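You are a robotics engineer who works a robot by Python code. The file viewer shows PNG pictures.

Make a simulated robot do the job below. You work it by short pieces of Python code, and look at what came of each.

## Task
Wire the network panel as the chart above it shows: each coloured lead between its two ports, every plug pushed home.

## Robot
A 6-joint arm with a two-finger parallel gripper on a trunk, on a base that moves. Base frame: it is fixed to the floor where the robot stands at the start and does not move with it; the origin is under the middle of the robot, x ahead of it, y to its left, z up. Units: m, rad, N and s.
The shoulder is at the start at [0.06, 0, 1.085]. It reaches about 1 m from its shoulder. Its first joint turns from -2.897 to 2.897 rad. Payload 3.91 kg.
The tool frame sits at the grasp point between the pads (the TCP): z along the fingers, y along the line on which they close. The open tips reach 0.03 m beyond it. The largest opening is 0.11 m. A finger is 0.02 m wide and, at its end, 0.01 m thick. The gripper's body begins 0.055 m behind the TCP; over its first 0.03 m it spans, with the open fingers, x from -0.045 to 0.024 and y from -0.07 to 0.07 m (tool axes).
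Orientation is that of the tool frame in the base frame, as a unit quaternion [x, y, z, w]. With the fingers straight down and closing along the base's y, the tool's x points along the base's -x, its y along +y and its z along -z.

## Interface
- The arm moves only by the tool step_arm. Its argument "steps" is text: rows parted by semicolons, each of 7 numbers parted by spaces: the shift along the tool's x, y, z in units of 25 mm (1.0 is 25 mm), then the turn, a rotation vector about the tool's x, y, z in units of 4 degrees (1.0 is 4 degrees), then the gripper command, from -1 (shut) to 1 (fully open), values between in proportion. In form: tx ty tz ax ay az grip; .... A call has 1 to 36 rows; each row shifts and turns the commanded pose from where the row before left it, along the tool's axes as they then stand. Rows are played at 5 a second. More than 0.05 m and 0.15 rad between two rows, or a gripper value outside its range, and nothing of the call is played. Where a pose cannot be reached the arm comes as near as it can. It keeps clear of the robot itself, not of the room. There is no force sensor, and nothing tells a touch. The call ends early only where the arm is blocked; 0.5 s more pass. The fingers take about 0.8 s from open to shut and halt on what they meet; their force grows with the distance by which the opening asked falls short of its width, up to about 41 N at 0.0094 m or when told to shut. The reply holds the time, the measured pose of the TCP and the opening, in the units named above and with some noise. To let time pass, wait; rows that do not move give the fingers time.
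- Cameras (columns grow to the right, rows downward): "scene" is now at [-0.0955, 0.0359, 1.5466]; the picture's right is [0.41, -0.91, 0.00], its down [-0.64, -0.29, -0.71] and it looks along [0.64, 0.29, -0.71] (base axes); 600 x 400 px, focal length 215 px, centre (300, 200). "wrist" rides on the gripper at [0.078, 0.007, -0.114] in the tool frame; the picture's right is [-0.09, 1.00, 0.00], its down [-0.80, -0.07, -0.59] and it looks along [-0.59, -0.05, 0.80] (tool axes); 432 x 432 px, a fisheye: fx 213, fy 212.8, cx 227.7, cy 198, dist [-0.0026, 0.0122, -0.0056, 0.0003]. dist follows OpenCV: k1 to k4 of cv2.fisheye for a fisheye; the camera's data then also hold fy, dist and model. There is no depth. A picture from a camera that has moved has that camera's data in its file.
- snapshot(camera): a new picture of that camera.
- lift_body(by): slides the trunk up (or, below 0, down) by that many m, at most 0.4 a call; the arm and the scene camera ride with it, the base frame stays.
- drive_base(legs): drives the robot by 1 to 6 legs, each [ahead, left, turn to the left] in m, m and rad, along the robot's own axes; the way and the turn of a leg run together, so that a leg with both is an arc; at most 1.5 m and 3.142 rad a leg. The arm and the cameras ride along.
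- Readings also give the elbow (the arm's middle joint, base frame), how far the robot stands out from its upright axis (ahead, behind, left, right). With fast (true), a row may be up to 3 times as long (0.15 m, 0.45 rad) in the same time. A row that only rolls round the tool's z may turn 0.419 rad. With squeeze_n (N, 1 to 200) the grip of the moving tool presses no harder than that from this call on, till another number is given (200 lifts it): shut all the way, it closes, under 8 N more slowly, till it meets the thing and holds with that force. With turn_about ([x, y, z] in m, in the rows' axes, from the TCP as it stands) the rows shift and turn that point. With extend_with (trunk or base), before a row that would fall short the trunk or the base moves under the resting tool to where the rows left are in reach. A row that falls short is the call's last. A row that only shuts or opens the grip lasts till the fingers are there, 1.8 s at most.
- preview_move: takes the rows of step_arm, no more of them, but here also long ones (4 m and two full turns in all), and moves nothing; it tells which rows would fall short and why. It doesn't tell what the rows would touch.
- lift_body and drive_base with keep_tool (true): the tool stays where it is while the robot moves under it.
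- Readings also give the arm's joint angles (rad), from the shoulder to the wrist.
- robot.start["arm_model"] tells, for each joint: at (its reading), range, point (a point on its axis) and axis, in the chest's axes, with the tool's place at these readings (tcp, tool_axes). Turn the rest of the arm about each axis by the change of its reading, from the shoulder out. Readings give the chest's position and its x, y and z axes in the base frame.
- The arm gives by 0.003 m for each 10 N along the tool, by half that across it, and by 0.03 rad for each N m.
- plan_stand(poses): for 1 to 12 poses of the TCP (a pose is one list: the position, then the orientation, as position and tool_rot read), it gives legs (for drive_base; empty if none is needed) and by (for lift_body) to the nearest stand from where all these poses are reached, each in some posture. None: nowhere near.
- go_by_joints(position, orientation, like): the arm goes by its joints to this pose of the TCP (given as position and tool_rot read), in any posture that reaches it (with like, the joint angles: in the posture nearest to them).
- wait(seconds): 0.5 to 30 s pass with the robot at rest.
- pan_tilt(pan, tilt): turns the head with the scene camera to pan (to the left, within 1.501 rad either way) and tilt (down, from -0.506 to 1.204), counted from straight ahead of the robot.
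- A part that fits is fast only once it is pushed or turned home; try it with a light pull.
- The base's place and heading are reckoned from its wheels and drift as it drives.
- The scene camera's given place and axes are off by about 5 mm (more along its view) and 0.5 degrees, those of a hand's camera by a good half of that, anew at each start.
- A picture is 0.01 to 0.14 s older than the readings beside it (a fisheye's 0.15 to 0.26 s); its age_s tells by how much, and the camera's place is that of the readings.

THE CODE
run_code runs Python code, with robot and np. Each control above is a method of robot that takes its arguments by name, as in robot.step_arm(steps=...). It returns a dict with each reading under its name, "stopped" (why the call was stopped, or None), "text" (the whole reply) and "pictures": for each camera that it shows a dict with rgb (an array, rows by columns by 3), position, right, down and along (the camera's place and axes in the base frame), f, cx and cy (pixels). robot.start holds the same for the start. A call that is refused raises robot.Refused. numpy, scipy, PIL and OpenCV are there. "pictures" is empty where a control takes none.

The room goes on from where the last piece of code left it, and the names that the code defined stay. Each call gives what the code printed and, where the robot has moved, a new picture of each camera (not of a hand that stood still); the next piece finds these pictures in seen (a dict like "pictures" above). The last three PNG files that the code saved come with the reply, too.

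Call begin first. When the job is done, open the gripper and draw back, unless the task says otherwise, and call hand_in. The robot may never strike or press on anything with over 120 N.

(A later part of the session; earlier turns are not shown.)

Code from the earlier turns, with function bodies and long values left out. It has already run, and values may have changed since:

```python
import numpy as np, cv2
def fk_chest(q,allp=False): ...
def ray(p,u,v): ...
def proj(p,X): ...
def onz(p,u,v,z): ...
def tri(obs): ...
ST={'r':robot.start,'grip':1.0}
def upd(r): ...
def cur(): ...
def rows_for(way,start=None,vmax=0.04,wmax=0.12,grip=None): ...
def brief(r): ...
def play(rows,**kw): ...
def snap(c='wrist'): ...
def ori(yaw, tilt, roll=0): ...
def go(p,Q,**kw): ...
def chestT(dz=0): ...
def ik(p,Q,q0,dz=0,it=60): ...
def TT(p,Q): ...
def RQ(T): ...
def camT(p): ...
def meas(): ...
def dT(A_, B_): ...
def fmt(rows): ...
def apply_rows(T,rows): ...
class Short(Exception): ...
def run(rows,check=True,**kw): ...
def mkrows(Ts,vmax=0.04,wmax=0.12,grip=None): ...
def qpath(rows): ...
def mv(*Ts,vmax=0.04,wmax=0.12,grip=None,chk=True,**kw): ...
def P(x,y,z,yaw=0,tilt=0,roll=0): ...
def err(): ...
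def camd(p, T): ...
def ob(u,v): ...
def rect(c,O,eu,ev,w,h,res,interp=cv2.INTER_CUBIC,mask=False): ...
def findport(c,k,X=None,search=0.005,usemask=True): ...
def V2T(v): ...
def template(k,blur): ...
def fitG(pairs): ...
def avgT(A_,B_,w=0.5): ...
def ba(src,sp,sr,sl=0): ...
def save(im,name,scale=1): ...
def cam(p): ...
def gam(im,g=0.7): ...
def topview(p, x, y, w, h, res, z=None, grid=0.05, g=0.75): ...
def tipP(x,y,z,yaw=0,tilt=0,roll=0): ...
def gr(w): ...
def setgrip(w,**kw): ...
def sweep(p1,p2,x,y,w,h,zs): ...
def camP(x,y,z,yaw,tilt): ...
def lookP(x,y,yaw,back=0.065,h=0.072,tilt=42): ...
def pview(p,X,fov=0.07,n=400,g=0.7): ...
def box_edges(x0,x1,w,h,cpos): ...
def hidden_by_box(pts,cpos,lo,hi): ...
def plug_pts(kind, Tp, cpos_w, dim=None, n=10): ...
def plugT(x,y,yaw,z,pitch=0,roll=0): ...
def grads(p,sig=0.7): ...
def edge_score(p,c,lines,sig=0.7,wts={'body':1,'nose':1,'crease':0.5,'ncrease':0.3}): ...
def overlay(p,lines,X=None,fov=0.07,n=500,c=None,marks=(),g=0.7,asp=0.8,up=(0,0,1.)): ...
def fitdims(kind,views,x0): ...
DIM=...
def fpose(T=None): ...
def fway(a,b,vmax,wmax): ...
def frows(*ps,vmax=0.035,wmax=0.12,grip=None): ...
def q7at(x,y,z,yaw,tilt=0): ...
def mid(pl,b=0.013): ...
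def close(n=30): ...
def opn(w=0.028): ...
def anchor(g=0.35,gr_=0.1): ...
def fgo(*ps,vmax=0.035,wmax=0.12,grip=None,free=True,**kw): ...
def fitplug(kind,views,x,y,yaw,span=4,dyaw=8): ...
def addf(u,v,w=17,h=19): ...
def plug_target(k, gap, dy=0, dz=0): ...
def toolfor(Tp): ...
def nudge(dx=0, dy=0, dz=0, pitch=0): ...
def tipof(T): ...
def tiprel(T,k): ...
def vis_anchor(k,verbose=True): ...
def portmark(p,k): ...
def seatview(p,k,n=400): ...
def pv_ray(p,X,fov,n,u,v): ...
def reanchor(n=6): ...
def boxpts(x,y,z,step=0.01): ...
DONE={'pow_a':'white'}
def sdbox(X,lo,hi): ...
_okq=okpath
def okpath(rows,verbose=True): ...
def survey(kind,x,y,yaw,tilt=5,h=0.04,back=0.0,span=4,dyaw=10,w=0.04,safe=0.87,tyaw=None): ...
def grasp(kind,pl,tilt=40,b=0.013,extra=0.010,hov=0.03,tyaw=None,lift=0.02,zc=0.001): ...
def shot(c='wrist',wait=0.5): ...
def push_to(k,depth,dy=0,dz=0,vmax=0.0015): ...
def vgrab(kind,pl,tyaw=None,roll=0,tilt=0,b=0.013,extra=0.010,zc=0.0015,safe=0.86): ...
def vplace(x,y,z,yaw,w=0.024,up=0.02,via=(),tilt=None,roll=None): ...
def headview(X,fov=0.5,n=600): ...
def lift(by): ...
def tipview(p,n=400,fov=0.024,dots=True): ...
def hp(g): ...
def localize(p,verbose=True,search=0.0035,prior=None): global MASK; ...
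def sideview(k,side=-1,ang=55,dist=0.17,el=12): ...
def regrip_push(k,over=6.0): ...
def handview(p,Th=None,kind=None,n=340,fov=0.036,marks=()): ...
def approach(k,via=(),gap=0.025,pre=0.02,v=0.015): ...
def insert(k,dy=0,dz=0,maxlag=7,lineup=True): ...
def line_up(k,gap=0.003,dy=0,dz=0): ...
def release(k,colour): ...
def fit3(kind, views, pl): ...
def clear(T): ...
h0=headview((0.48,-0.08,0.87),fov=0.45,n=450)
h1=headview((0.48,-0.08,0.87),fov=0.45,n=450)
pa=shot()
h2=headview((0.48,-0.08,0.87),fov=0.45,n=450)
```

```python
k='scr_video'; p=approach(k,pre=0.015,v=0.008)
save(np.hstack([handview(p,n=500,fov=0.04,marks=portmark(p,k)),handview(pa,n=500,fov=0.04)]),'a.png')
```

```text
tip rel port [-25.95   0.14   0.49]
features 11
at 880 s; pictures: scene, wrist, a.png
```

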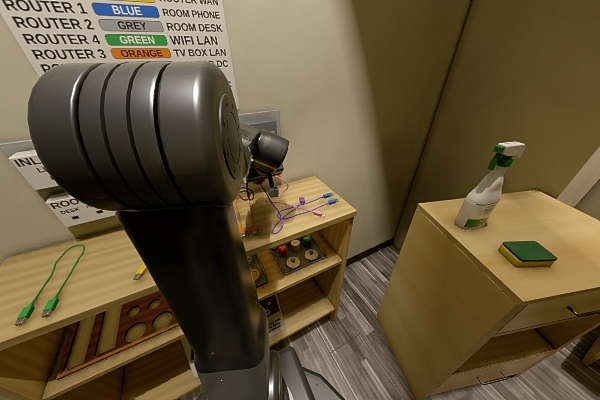

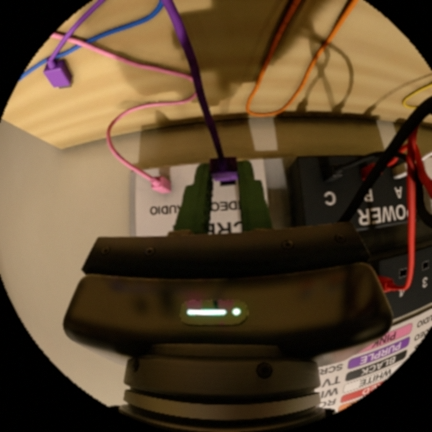

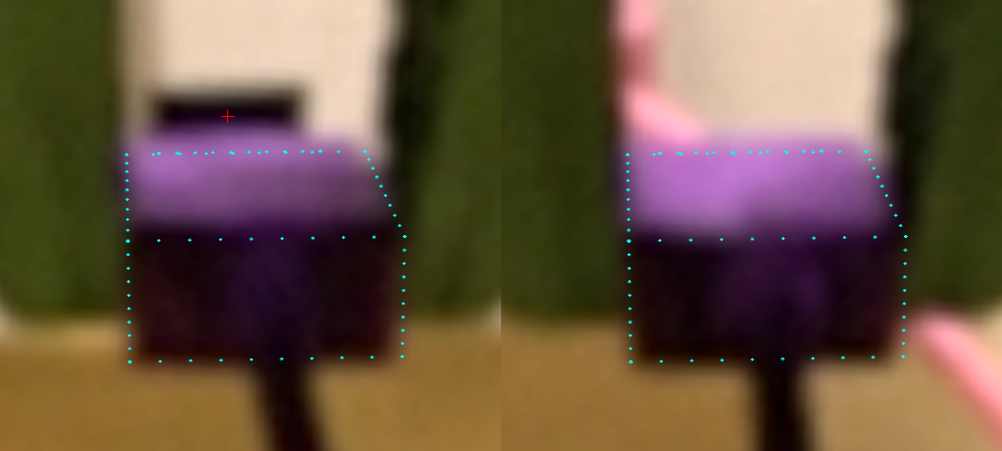

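```python
DIM['hdmi'][2]=10.2; nudge(dz=0.5)
ok,im=insert(k); save(im,'a.png')
```

```text
lined up [-3.34  0.61 -0.28] nf 12
0.5>1.0(-0.6,0.7) | 2.0>2.3(-0.7,0.1) | 3.5>3.2(-0.7,0.2) | 5.0>3.7(-0.7,0.1) | 6.5>4.7(-0.4,0.1) | 8.0>5.4(-0.4,0.1) | 9.5>6.2(-0.4,0.1) | 11.0>8.7(-0.4,0.1) | 12.5>10.0(-0.5,0.1) | 14.0>10.4(-0.5,0.1) | 15.5>10.3(-0.5,0.1) nf 13
HOME at 10.35 of 9.5; under pull 10.42; again 10.47
at 901 s; pictures: scene, wrist, a.png
```

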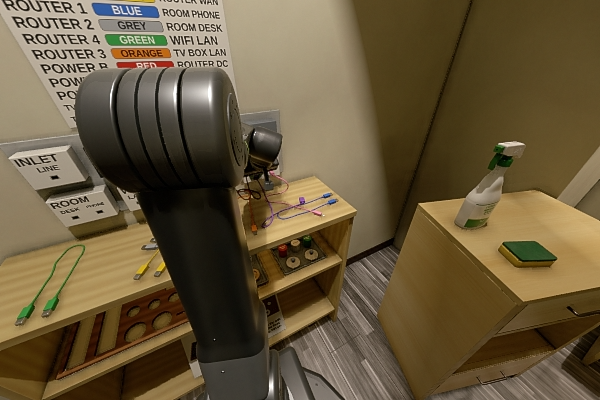

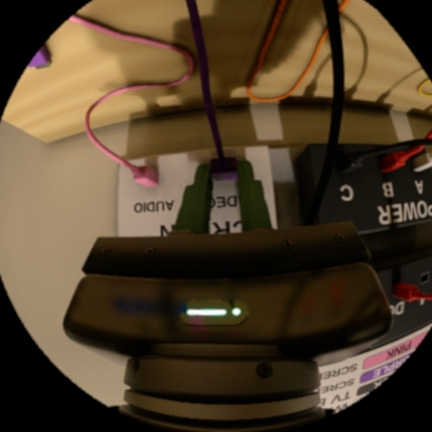

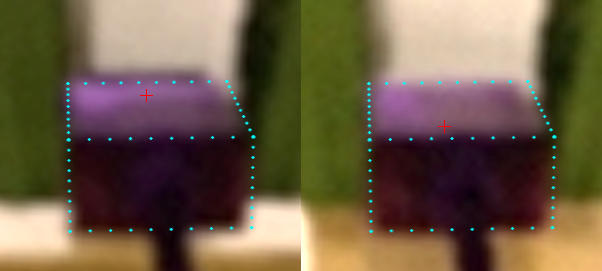

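```python
opn(0.029); f=fpose()
fgo((f[0]-0.025,f[1],f[2]+0.025),vmax=0.01,free=False); DONE[k]='purple'
fgo((f[0]-0.06,f[1]-0.005,f[2]+0.05),vmax=0.012); p=shot(); localize(p); save(seatview(p,k),'a.png')
fgo((0.48,-0.09,0.96,0,35),vmax=0.015); fgo((0.48,-0.11,0.93,0,5),grip=0.11); p=shot(); save(topview(p,0.47,-0.08,0.36,0.32,0.0005),'b.png')
```

```text
loc n 11 rms 0.05 vs cmd [ 1.1 -0.3  0.7  3.3  0.   2.1]
at 909 s; pictures: scene, wrist, a.png, b.png
```

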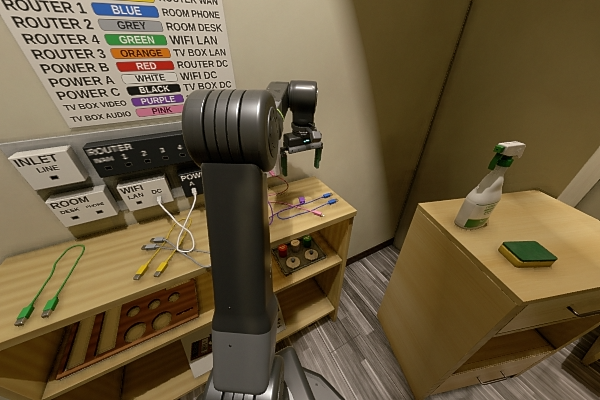

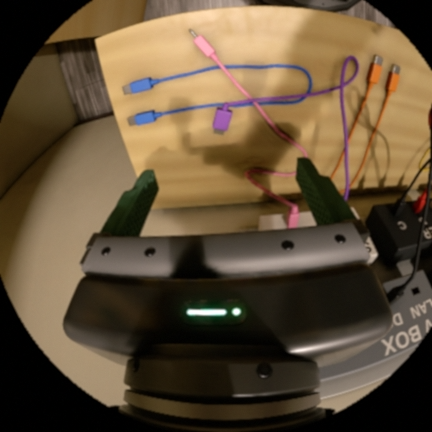

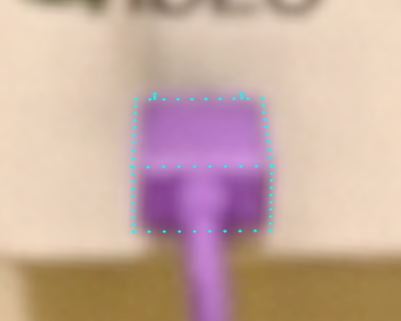

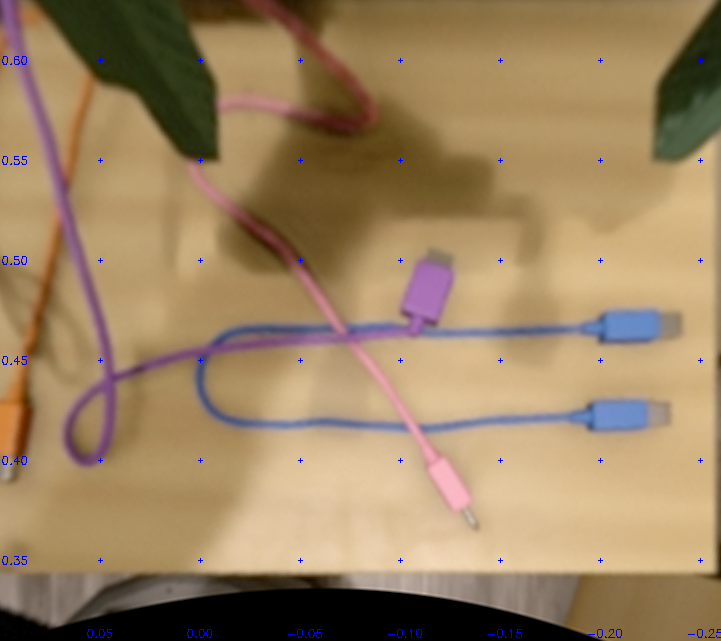

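```python
UB,im,p=survey('hdmi',0.497,-0.118,-15,tilt=0,safe=0.88,w=0.04)
z=vgrab('hdmi',UB,b=0.011)
pa,pb=vplace(0.505,-0.13,z,-15,up=0.006,w=0.032)
a=np.radians(-15); UB,im2=fitplug('hdmi',[pb],0.505+0.011*np.cos(a),-0.13+0.011*np.sin(a),-15,span=5,dyaw=10)
ps=grasp('hdmi',UB,tilt=30,lift=0.025,hov=0.025)
save(np.hstack([im,im2]),'a.png'); save(np.hstack([handview(q,fov=0.045) for q in ps]),'b.png')
```

```text
plug [  0.4967  -0.1184 -18.6356] score 0.468
opening 0.0192
plug [  0.5146  -0.1323 -14.6586] score 0.453
opening 0.019
err at grasp [-1.3  1.3  0.7  0.8  0.2 -2.5]
at 927 s; pictures: scene, wrist, a.png, b.png
```

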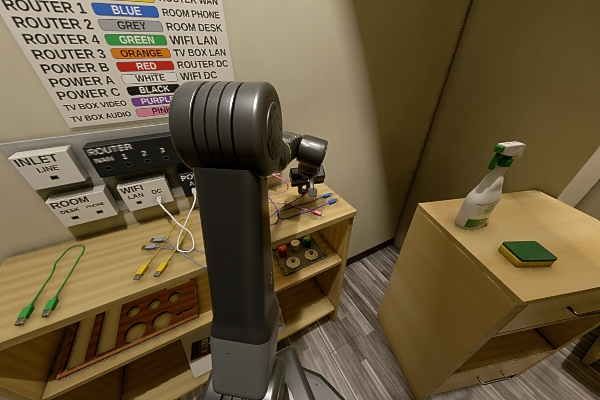

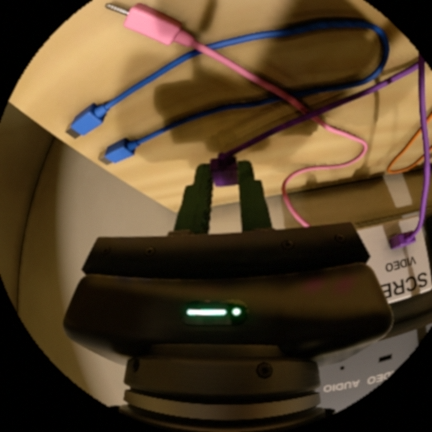

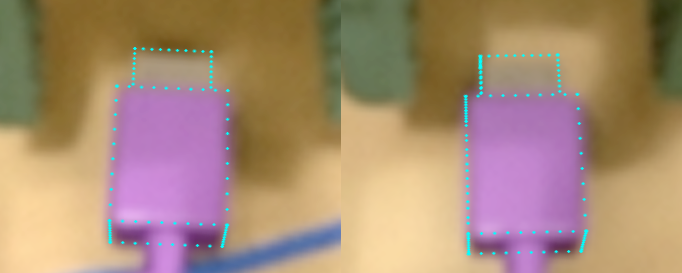

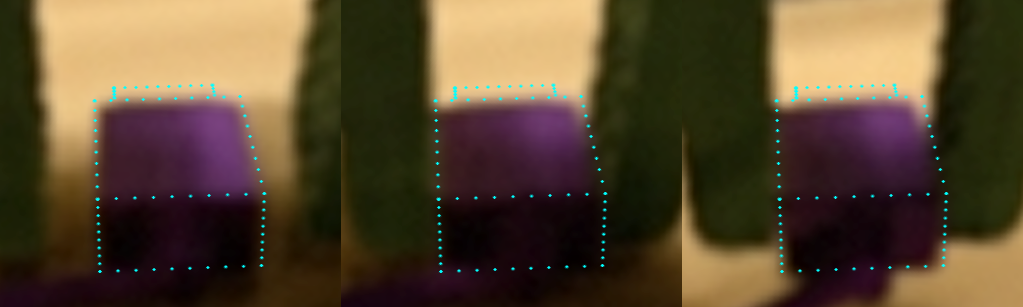

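```python
k='tv_video'; p=approach(k,[(0.48,-0.12,0.92),(0.48,-0.06,1.03,0),(0.49,-0.01,1.03,0)],v=0.012)
save(handview(p,n=500,fov=0.045,marks=portmark(p,k)),'a.png')
```

```text
tip rel port [-24.75   1.12   0.11]
features 27
at 936 s; pictures: scene, wrist, a.png
```

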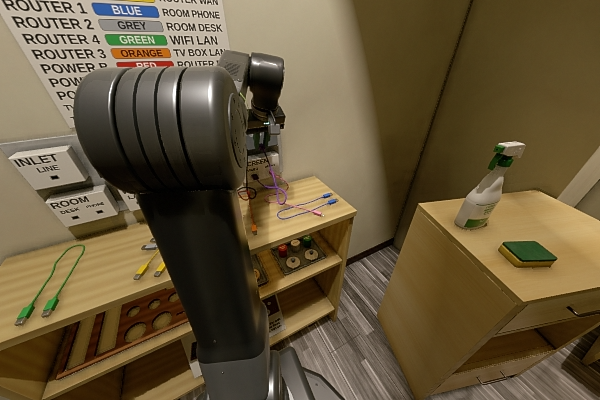

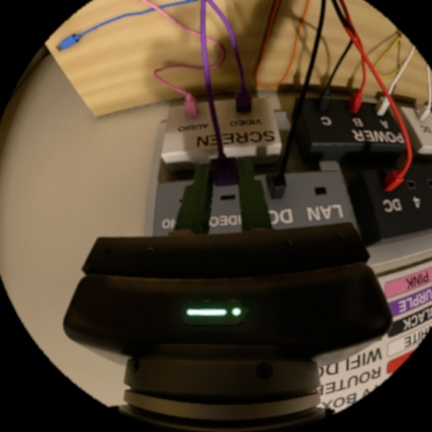

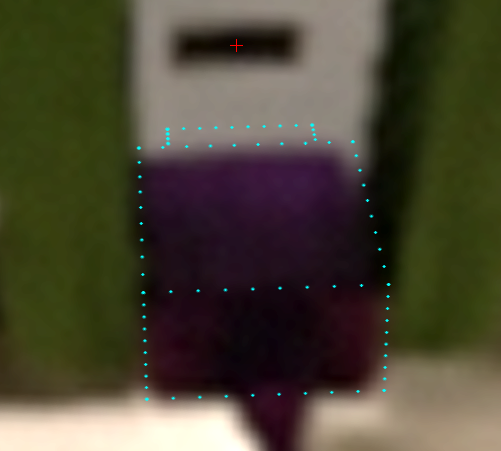

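```python
nudge(dz=-0.2)
ok,im=insert(k)
if ok: im=np.hstack([im,release(k,'purple')])
save(im,'a.png')
```

```text
lined up [-3.28  0.06  0.32] nf 27
0.5>0.1(0.5,0.5) | 2.0>1.6(0.5,0.2) | 3.5>2.4(0.3,0.3) | 5.0>3.0(0.2,0.3) | 6.5>3.9(-0.0,0.3) | 8.0>4.6(-0.1,0.3) | 9.5>5.1(-0.0,0.3) | 11.0>7.5(-0.1,0.2) | 12.5>8.8(-0.0,0.2) | 14.0>9.5(-0.0,0.2) | 15.5>9.4(-0.0,0.2) nf 24
HOME at 9.45 of 9.5; under pull 9.55; again 9.52
at 958 s; pictures: scene, wrist, a.png
```

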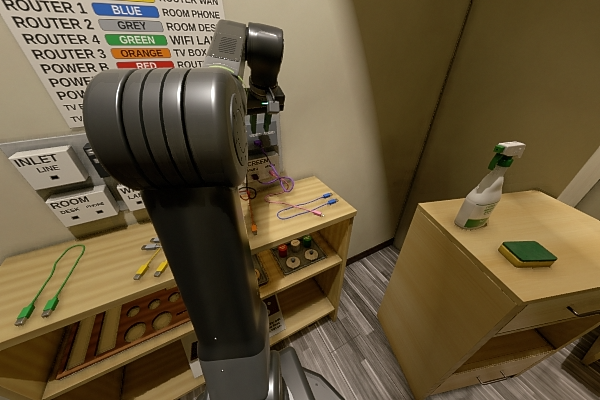

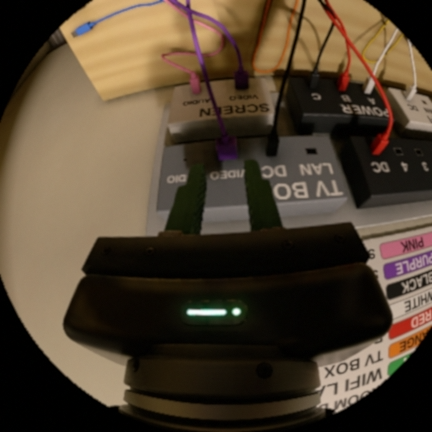

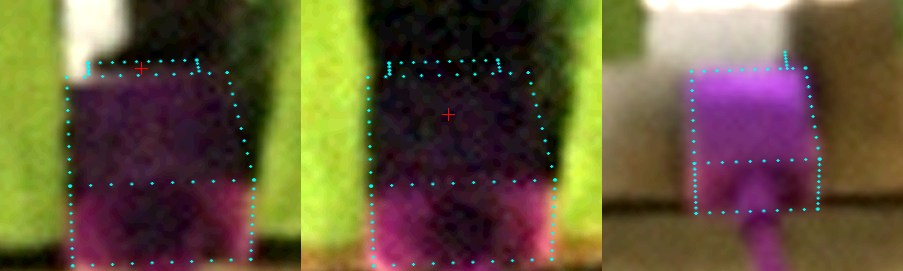

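```python
fgo((0.50,-0.10,1.07,0,20),(0.40,-0.16,0.98,0,5),(0.40,-0.16,0.90,-147,0))
PR,im,p=survey('jack',0.376,-0.131,-147,tilt=0,safe=0.87,w=0.03)
ps=grasp('jack',PR,tilt=15,lift=0.025)
fgo((0.40,-0.17,0.88),(0.44,-0.17,0.97,-60),(0.49,-0.12,1.03,0),vmax=0.012,wmax=0.08,free=False)
k='tv_audio'; p=approach(k,v=0.012)
save(np.hstack([handview(q,fov=0.045) for q in ps]+[handview(p,fov=0.045,marks=portmark(p,k))]),'a.png'); save(im,'b.png')
```

```text
plug [   0.3798   -0.1325 -147.7074] score 0.389
opening 0.0106
err at grasp [ 2.   1.3 -0.1 -0.7 -5.   2.6]
tip rel port [-24.81   1.19   0.08]
features 10
at 985 s; pictures: scene, wrist, a.png, b.png
```

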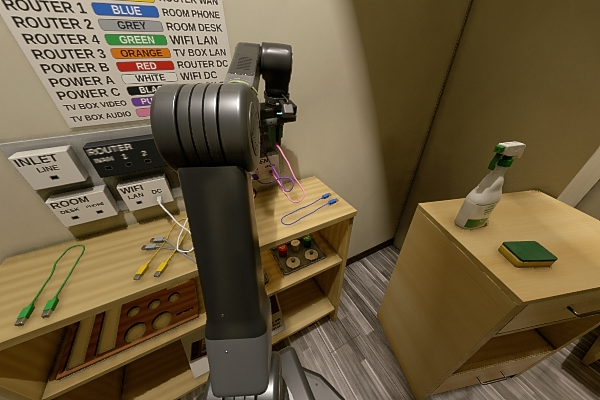

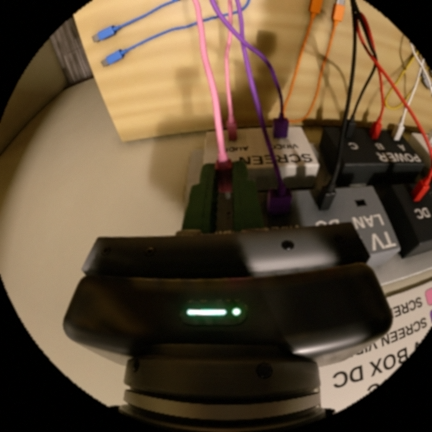

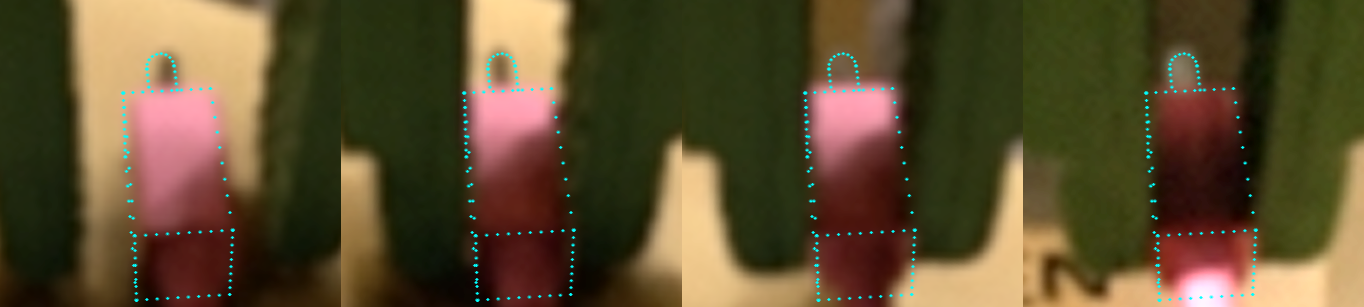

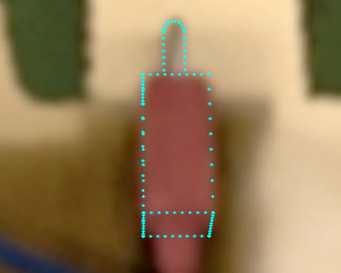

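```python
nudge(dz=0.3)
ok,im=insert(k)
if ok:
    im=np.hstack([im,release(k,'pink')])
    fgo((0.50,0.0,1.09,0,20),(0.47,0.14,1.08,0,10),grip=0.11); p1=shot()
    fgo((0.48,0.48,1.06,0,15),(0.49,0.50,0.97,0,5)); p2=shot()
    save(gam(p1['rgb'][:240]),'b.png',2.5); save(topview(p2,0.48,0.46,0.5,0.32,0.0005),'c.png')
save(im,'a.png')
```

```text
lined up [-3.08 -0.08  0.51] nf 18
0.5>-0.1(-0.2,0.3) | 2.0>1.2(-0.2,0.0) | 3.5>2.8(-0.1,-0.9) | 5.0>3.7(-0.1,-0.9) | 6.5>4.5(-0.2,-0.9) | 8.0>6.7(-0.2,-0.8) | 9.5>7.3(-0.1,-0.9) | 11.0>7.8(-0.3,-0.8) | 12.5>8.9(-0.1,-0.9) | 14.0>9.4(-0.2,-0.9) | 15.5>11.8(-0.2,-0.8) | 17.0>12.8(-0.2,-0.9) | 18.5>14.0(-0.2,-0.9) | 20.0>14.2(-0.2,-1.0) nf 14
HOME at 14.17 of 14.0; under pull 14.06; again 13.97
at 1020 s; pictures: scene, wrist, b.png, c.png, a.png
```

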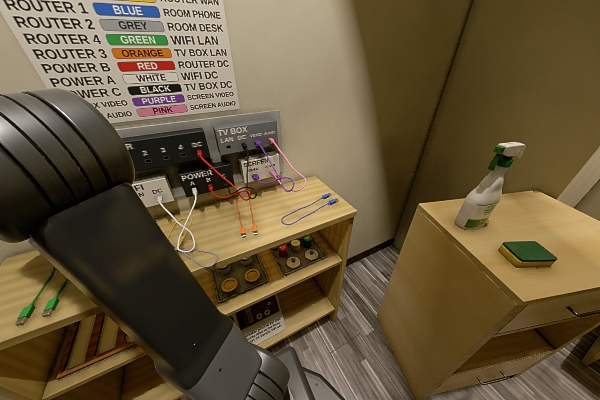

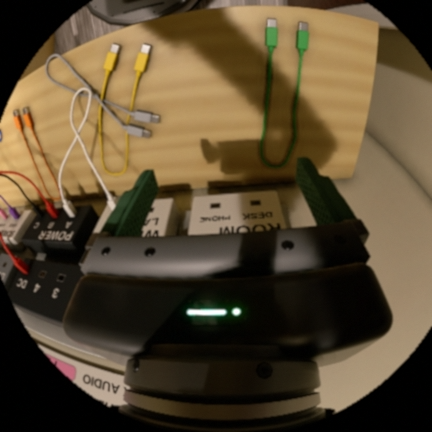

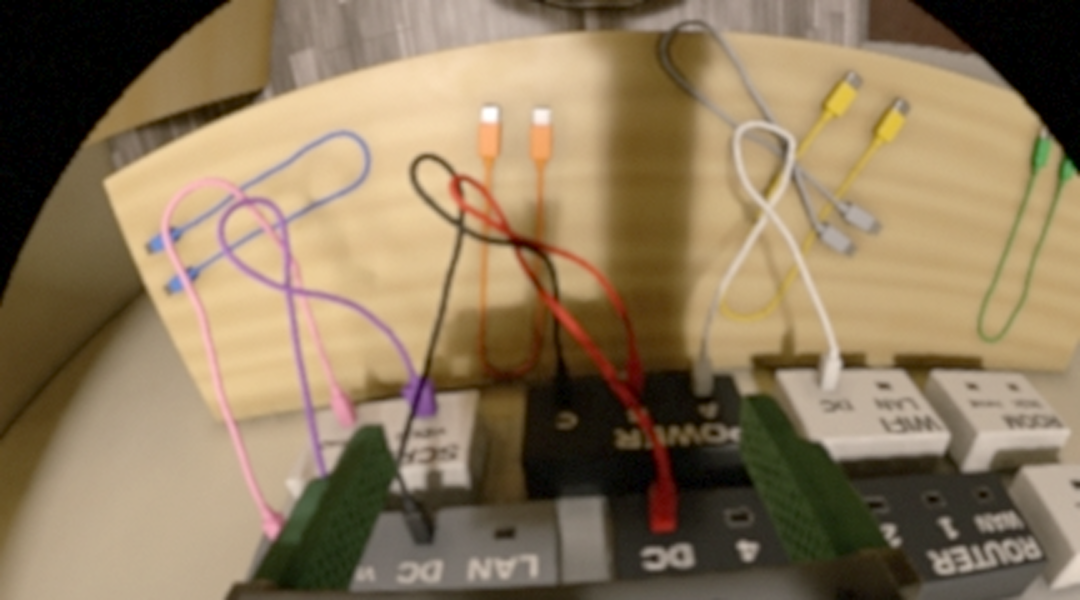

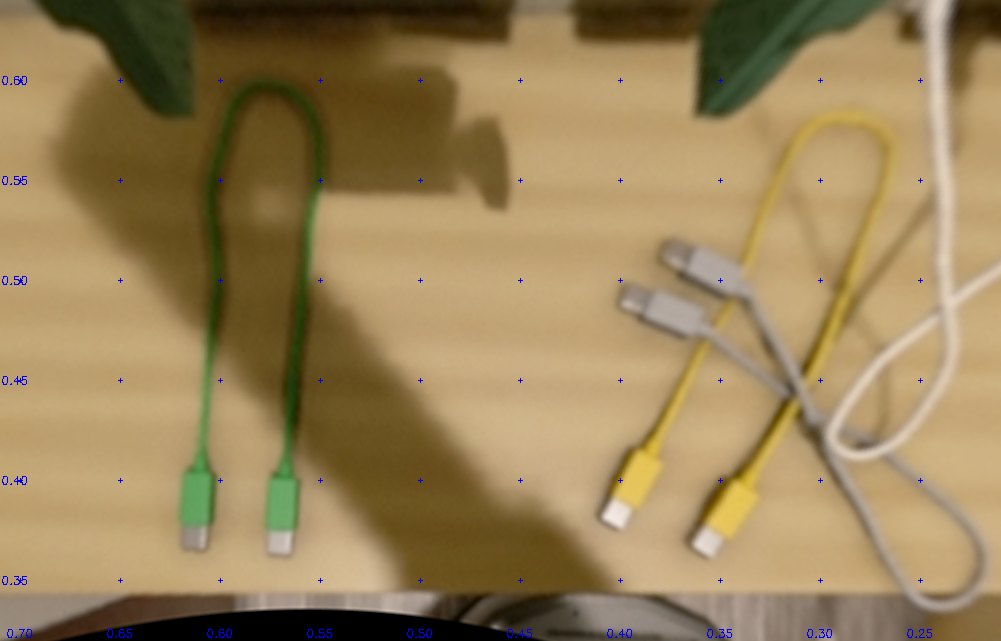

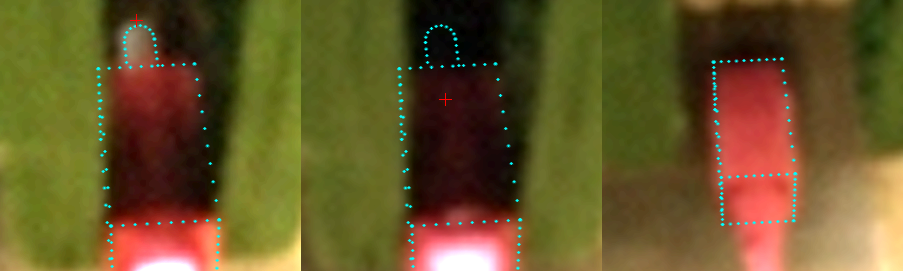

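```python
fgo((0.44,0.42,1.02,0,20),(0.37,0.14,1.0,0,20),grip=0.03)
fgo((0.385,0.125,0.86,0,20)); p=shot()
OL,im=fitplug('rj',[p],0.411,0.132,177); OR_,im2=fitplug('rj',[p],0.405,0.095,173)
save(np.hstack([im,im2]),'a.png')
```

```text
!! clock: 1023.0
position: [0.3271, 0.2878, 1.0339]
tool_rot: [-0.1, 0.979, 0.017, 0.175]
opening: 0.0299
joint angles: [-0.239, -0.133, 0.0, 1.504, -0.073, 1.428, 0.201]
elbow: [-0.1019, 0.1902, 1.2]
out of reach, approached as far as the arm can: row 11 (row 11: the arm would meet the robot's body; short by 0.013 m and 0.0 rad)
joints allow a turn about the tool's z of: [2.793, -3.142]
trunk travel left (down, up): [-0.195, 0.345]
robot x, y, heading: [-0.0655, 0.2224, 0.167]
stands out: [0.416, 0.28, 0.28, 0.28]
chest position: [-0.0611, 0.222, 0.7803]
chest axes: [[0.9858, 0.1677, 0.0002], [-0.1677, 0.9858, 0.0], [-0.0002, -0.0001, 1.0]]
head pan, tilt: [-0.45, 0.602]
Traceback (most recent call last):
  File "code106", line 2, in <module>
    fgo((0.44,0.42,1.02,0,20),(0.37,0.14,1.0,0,20),grip=0.03)
    ~~~^^^^^^^^^^^^^^^^^^^^^^^^^^^^^^^^^^^^^^^^^^^^^^^^^^^^^^
  File "code34", line 9, in fgo
    r=run(rows,**kw)
  File "code13", line 28, in run
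    print('!!',r['text']); ST['lastcmd']=ST['cmd']; ST['cmd']=meas(); raise Short()
                                                                      ^^^^^^^^^^^^^
Short
at 1023 s; pictures: scene, wrist
```

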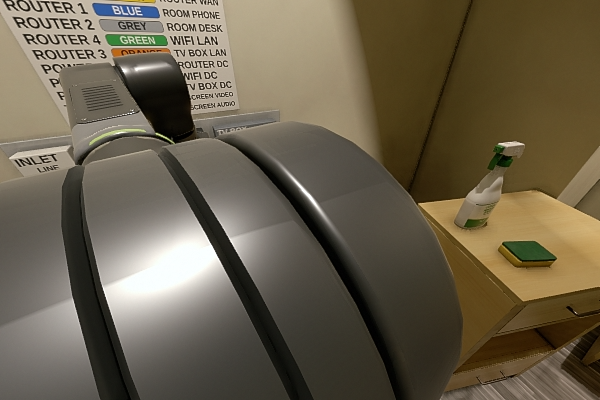

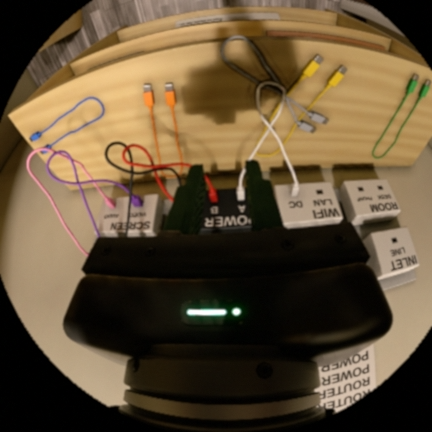

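```python
_okq0=_okq
def _okq(rows,verbose=True):
    if not _okq0(rows,verbose): return False
    qs=qpath(rows)
    if qs[:,1].min()<min(-0.10,ST['r']['joint angles'][1]-0.005):
        if verbose: print('elbow near head',qs[:,1].min())
        return False
    return True
pq=shot()
for nm,a,b in (('black',(110,147),(169,63)),('red',(127,148),(184,71)),('white',(268,84),(306,50)),('purple',(55,152),(98,80)),('pink',(35,150),(82,73))): print(nm,tri([(cam(pq),*a),(cam(p1),*b)]))
upd(robot.pan_tilt(pan=0.0,tilt=0.6))
fgo((0.39,0.19,0.98,0,10)); fgo((0.385,0.16,0.90,0,12)); fgo((0.385,0.14,0.86,0,15)); p=shot()
OL,im=fitplug('rj',[p],0.411,0.132,177); OR_,im2=fitplug('rj',[p],0.405,0.095,173)
save(np.hstack([im,im2]),'a.png')
```

```text
black (array([0.4037, 0.0781, 0.936 ]), [array([-0.7, -0.2]), array([0.6, 0.3])])
red (array([0.4195, 0.0921, 0.925 ]), [array([-0.3, -0.1]), array([0.3, 0.1])])
white (array([0.4105, 0.2835, 0.8223]), [array([1.5, 0.8]), array([-1.3, -0.6])])
purple (array([ 0.4033, -0.037 ,  0.9179]), [array([-0.8, -0.1]), array([0.8, 0.4])])
pink (array([ 0.381 , -0.0528,  0.9311]), [array([0.8, 0.1]), array([-0.7, -0.4])])
plug [  0.4105   0.1304 175.2936] score 0.41
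plug [  0.405    0.0948 170.3032] score 0.412
at 1028 s; pictures: scene, wrist, a.png
```

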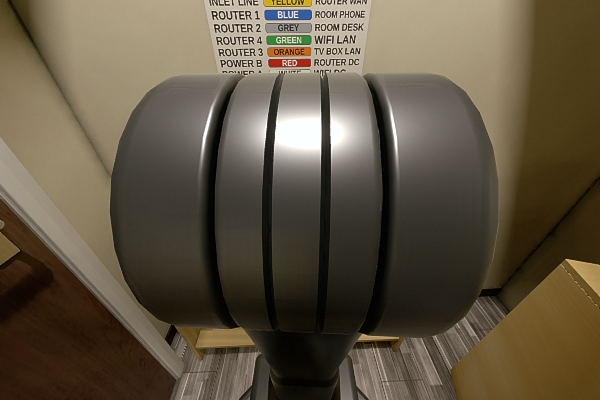

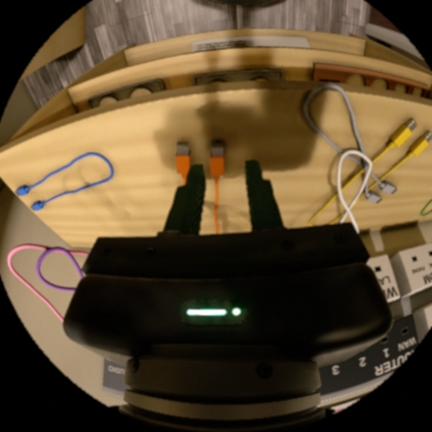

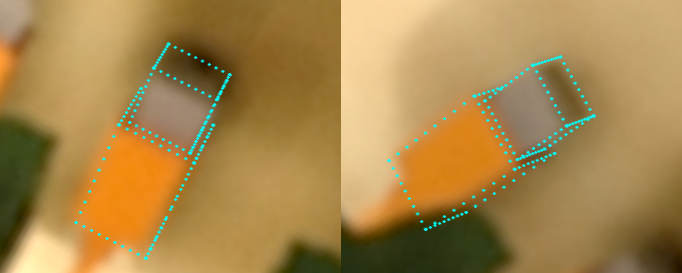

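```python
fgo((0.40,0.135,0.83,-5,15),grip=0.025,vmax=0.015)
z=vgrab('rj',OL,tyaw=OL[2]-180,tilt=15)
pa,pb=vplace(0.395,0.178,z,-60,up=0.006,w=0.026)
fgo((0.385,0.175,0.86,-50,0)); p=shot()
save(np.hstack([topview(q,0.42,0.15,0.24,0.2,0.0004) for q in (pa,p)]),'a.png')
```

```text
opening 0.0142
at 1042 s; pictures: scene, wrist, a.png
```

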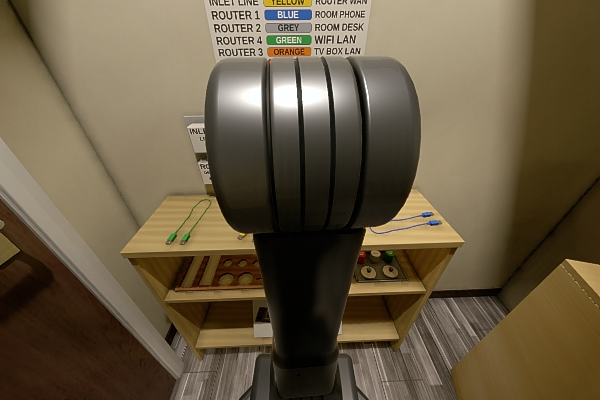

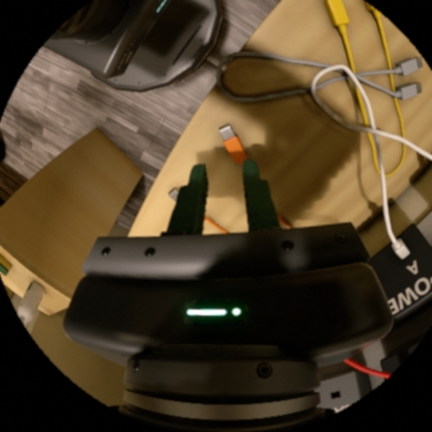

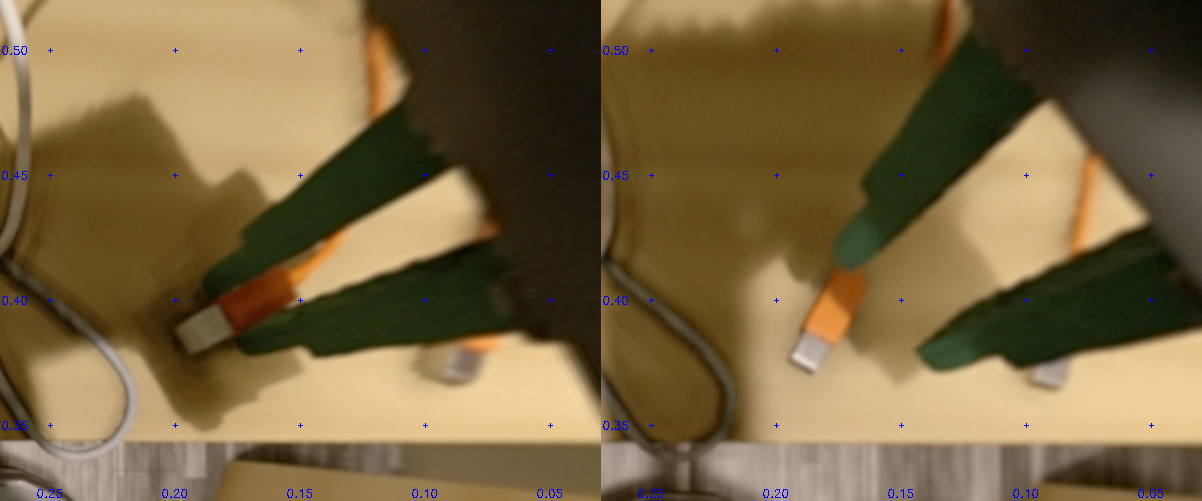

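```python
fgo((0.385,0.08,0.86,-5,8),vmax=0.015); p=shot()
OR_,im2=fitplug('rj',[p],0.382,0.09,172,span=8,dyaw=12)
save(topview(p,0.42,0.04,0.36,0.2,0.0004),'a.png'); save(im2,'b.png')
```

```text
plug [  0.381    0.0926 166.3831] score 0.329
at 1044 s; pictures: scene, wrist, a.png, b.png
```

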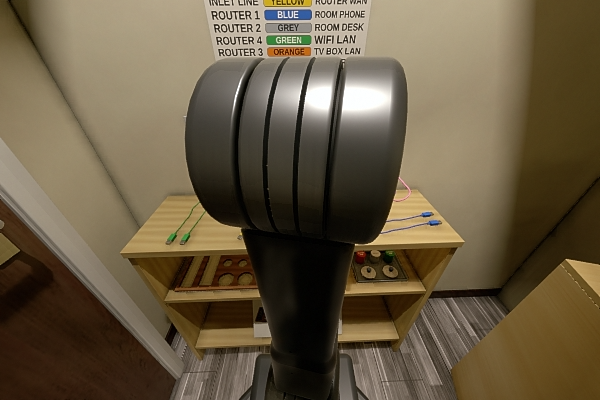

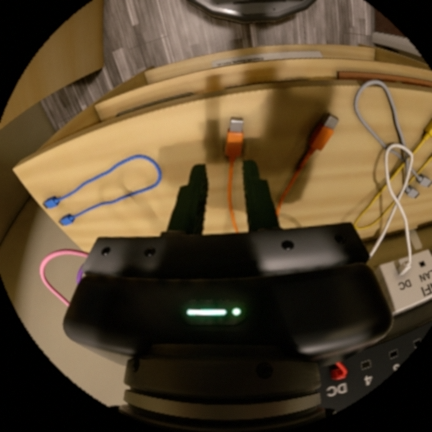

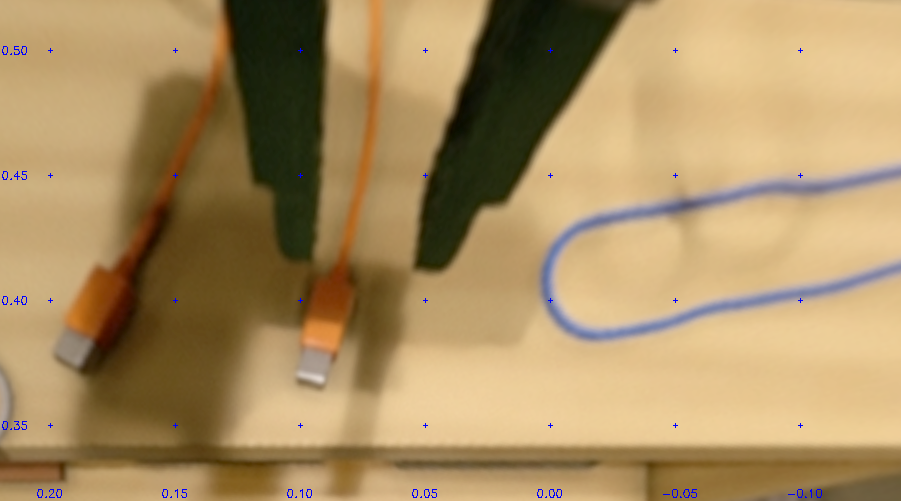

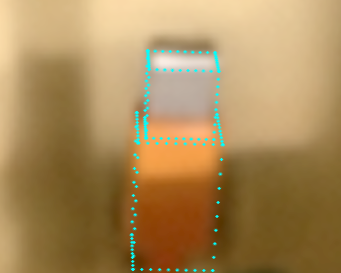

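```python
OR_[0]-=0.001
z=vgrab('rj',OR_,tyaw=OR_[2]-180,tilt=0)
pa,pb=vplace(0.385,0.055,z,80,up=0.006,w=0.026)
a=np.radians(260); OB,im2=fitplug('rj',[pb],0.385+0.013*np.cos(a),0.055+0.013*np.sin(a),-100,span=6,dyaw=14)
save(np.hstack([topview(q,0.42,0.08,0.24,0.2,0.0004) for q in (pa,pb)]),'a.png'); save(im2,'b.png')
```

```text
opening 0.014
plug [  0.3788   0.0524 -94.6795] score 0.3
at 1056 s; pictures: scene, wrist, a.png, b.png
```

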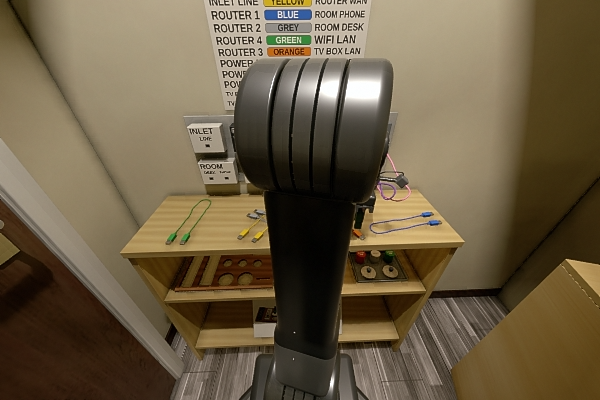

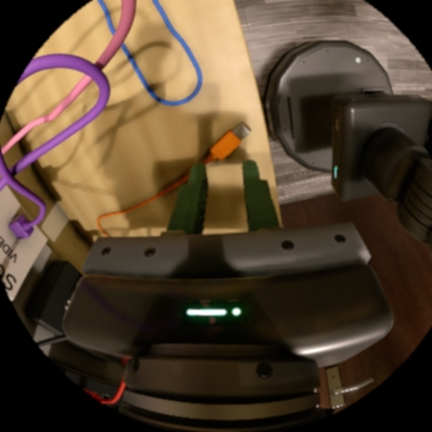

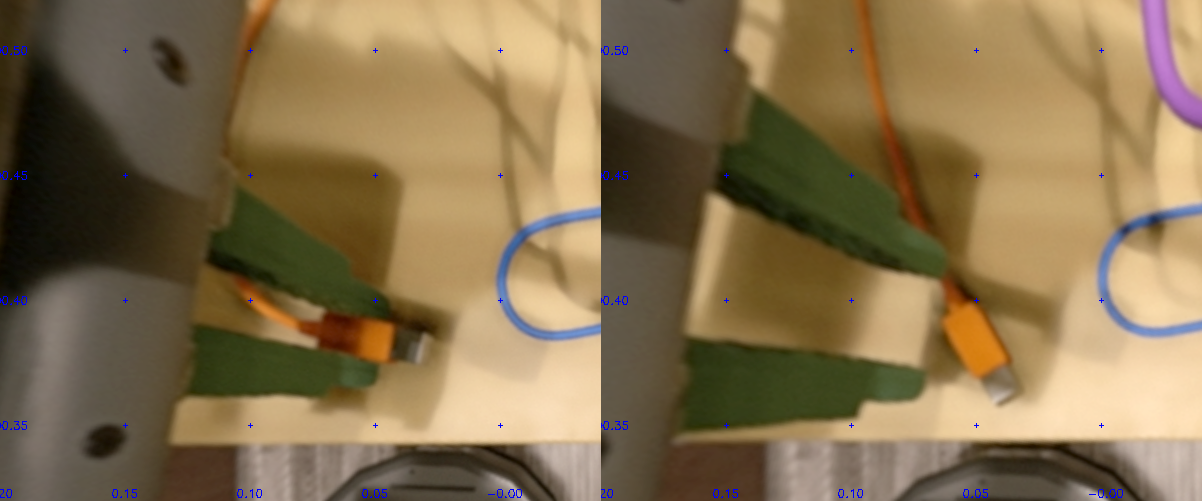

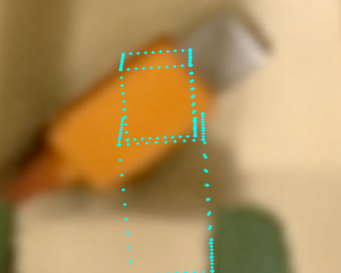

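```python
fgo((0.385,0.055,0.95),(0.385,0.055,0.95,-149,0),wmax=0.14)
OB,im,p=survey('rj',0.372,0.044,-149,tilt=0,safe=0.87,h=0.05,w=0.03,span=5)
save(im,'a.png')
```

```text
plug [   0.3723    0.0417 -150.6762] score 0.362
at 1065 s; pictures: scene, wrist, a.png
```

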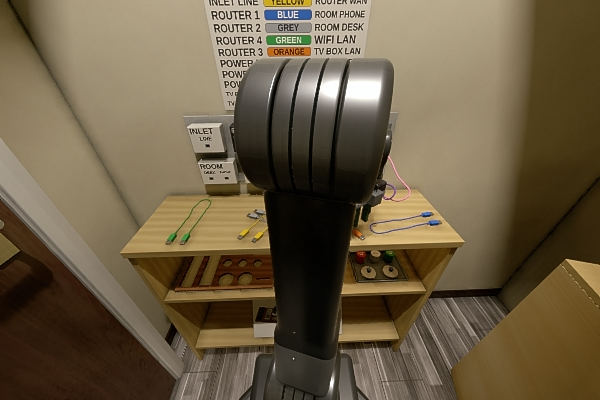

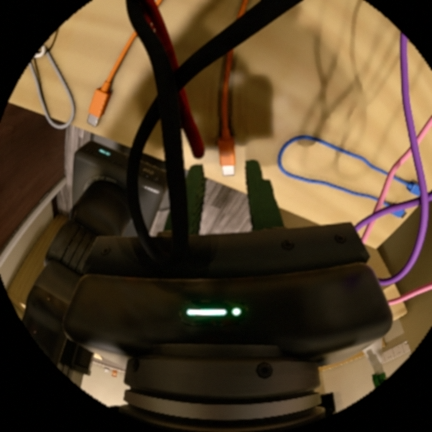

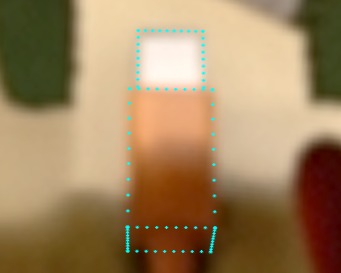

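```python
ps=grasp('rj',OB,tilt=10,lift=0.025,hov=0.025)
x,y=mid(OB); fgo((x-0.005,y,0.90),vmax=0.01,free=False); pa=shot()
fgo((0.36,0.05,0.97),vmax=0.01,free=False); pb=shot(); print(err())
save(np.hstack([handview(q,fov=0.05) for q in ps]),'a.png'); save(np.hstack([gam(q['rgb'][:300]) for q in (ps[1],pa)]),'b.png',1.5)
```

```text
opening 0.014
err at grasp [ 0.4 -0.3  1.  -3.3 -4.8  1.5]
[-0.2 -0.8 -0.2 -0.7  3.7 -0.9]
at 1076 s; pictures: scene, wrist, a.png, b.png
```

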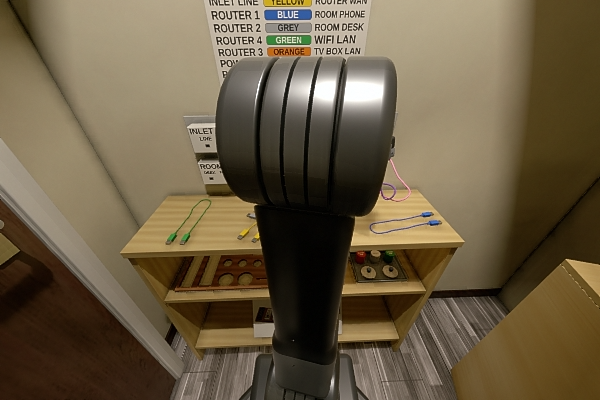

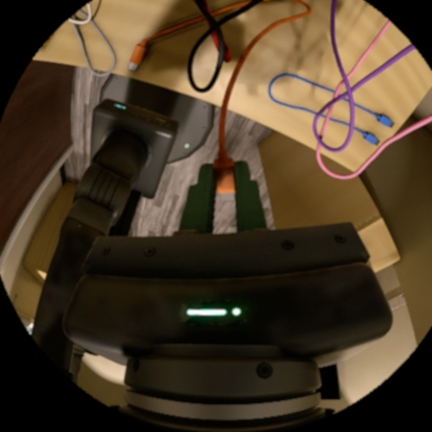

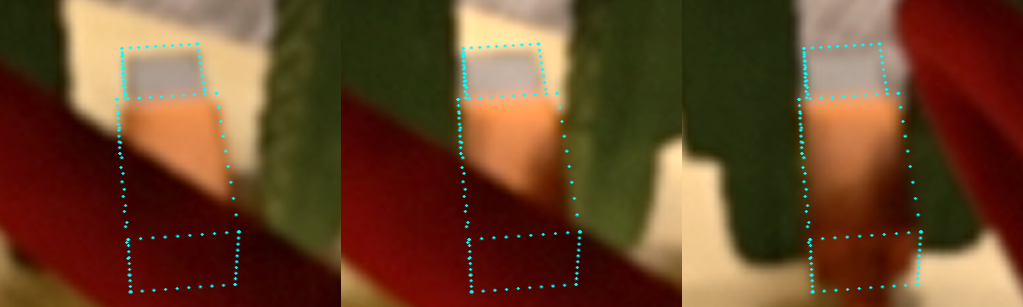

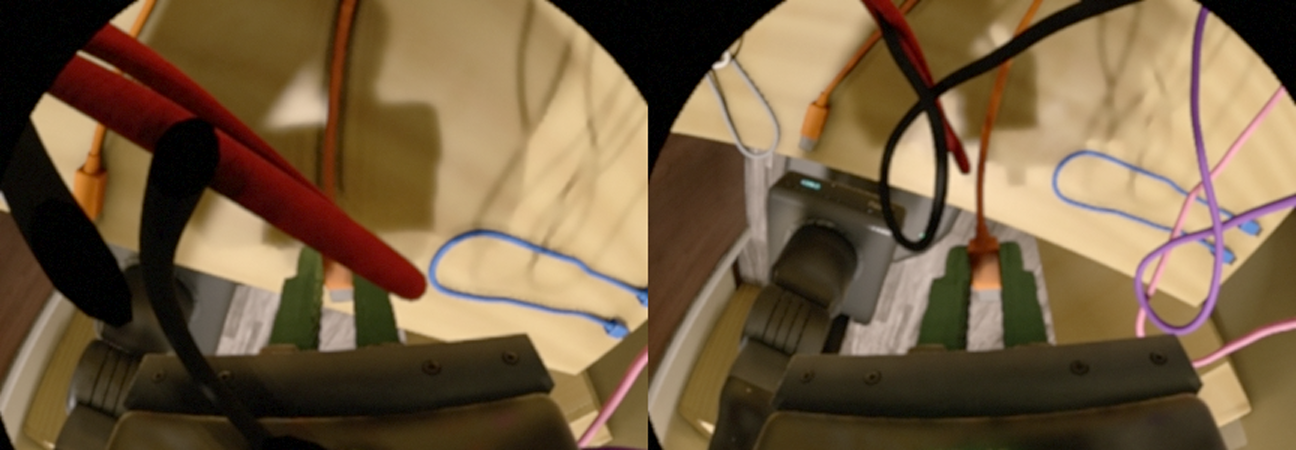

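```python
upd(robot.pan_tilt(pan=-0.2,tilt=0.7))
lift(0.14); fgo((0.40,0.04,1.11,-75),(0.41,0.04,1.11,0),vmax=0.01,wmax=0.07,free=False); pa=shot()
lift(0.15); upd(robot.wait(seconds=1.5)); pb=shot()
fgo((0.41,0.04,1.33),vmax=0.008,free=False); upd(robot.wait(seconds=1.5)); pc_=shot()
save(np.hstack([gam(q['rgb'][:200,60:380]) for q in (pa,pb,pc_)]),'a.png',1.8)
```

```text
chest 0.9203 err [-1.2 -1.2  0.3 -0.7  3.7 -0.9]
chest 1.0694 err [ 1.  -0.2  0.2  1.1 -3.5 -4. ]
at 1099 s; pictures: scene, wrist, a.png
```

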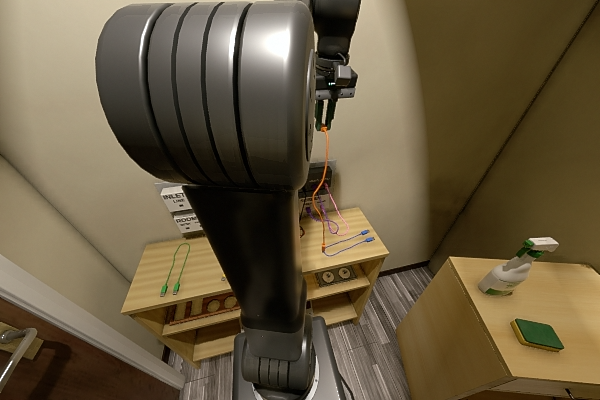

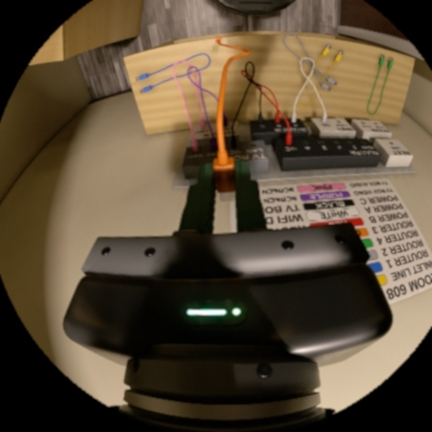

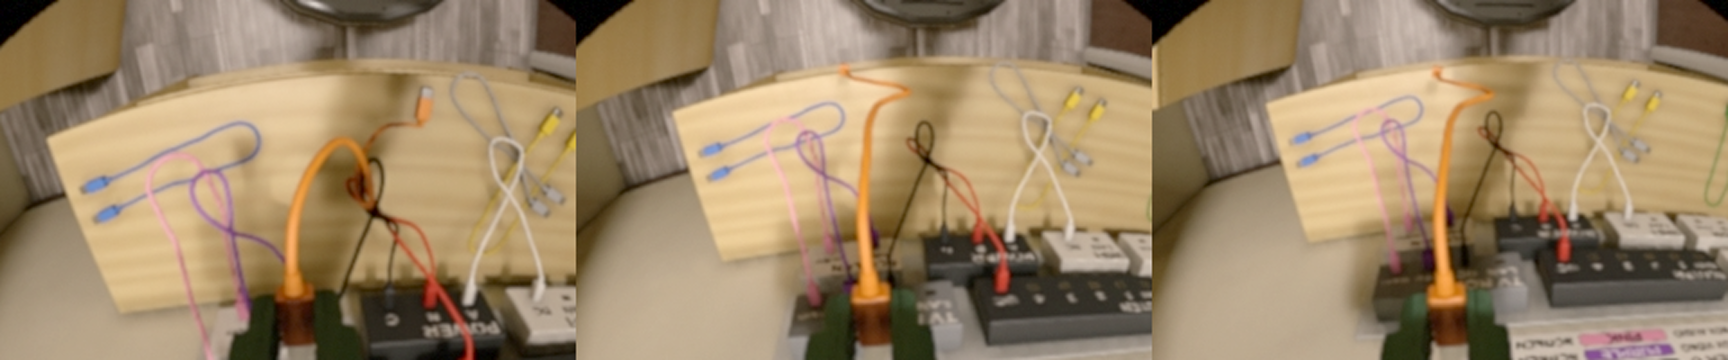

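```python
fgo((0.42,0.47,1.33),vmax=0.012); fgo((0.55,0.475,1.31),vmax=0.007); upd(robot.wait(seconds=3)); pa=shot()
lift(-0.05); upd(robot.wait(seconds=2)); pb=shot()
save(np.hstack([pview(q,(0.49,0.475,0.83),fov=0.2,n=500) for q in (pa,pb)]),'a.png')
```

```text
chest 1.0205 err [ 1.4 -1.1 -0.8 -1.3 -4.6 -3.4]
at 1120 s; pictures: scene, wrist, a.png
```

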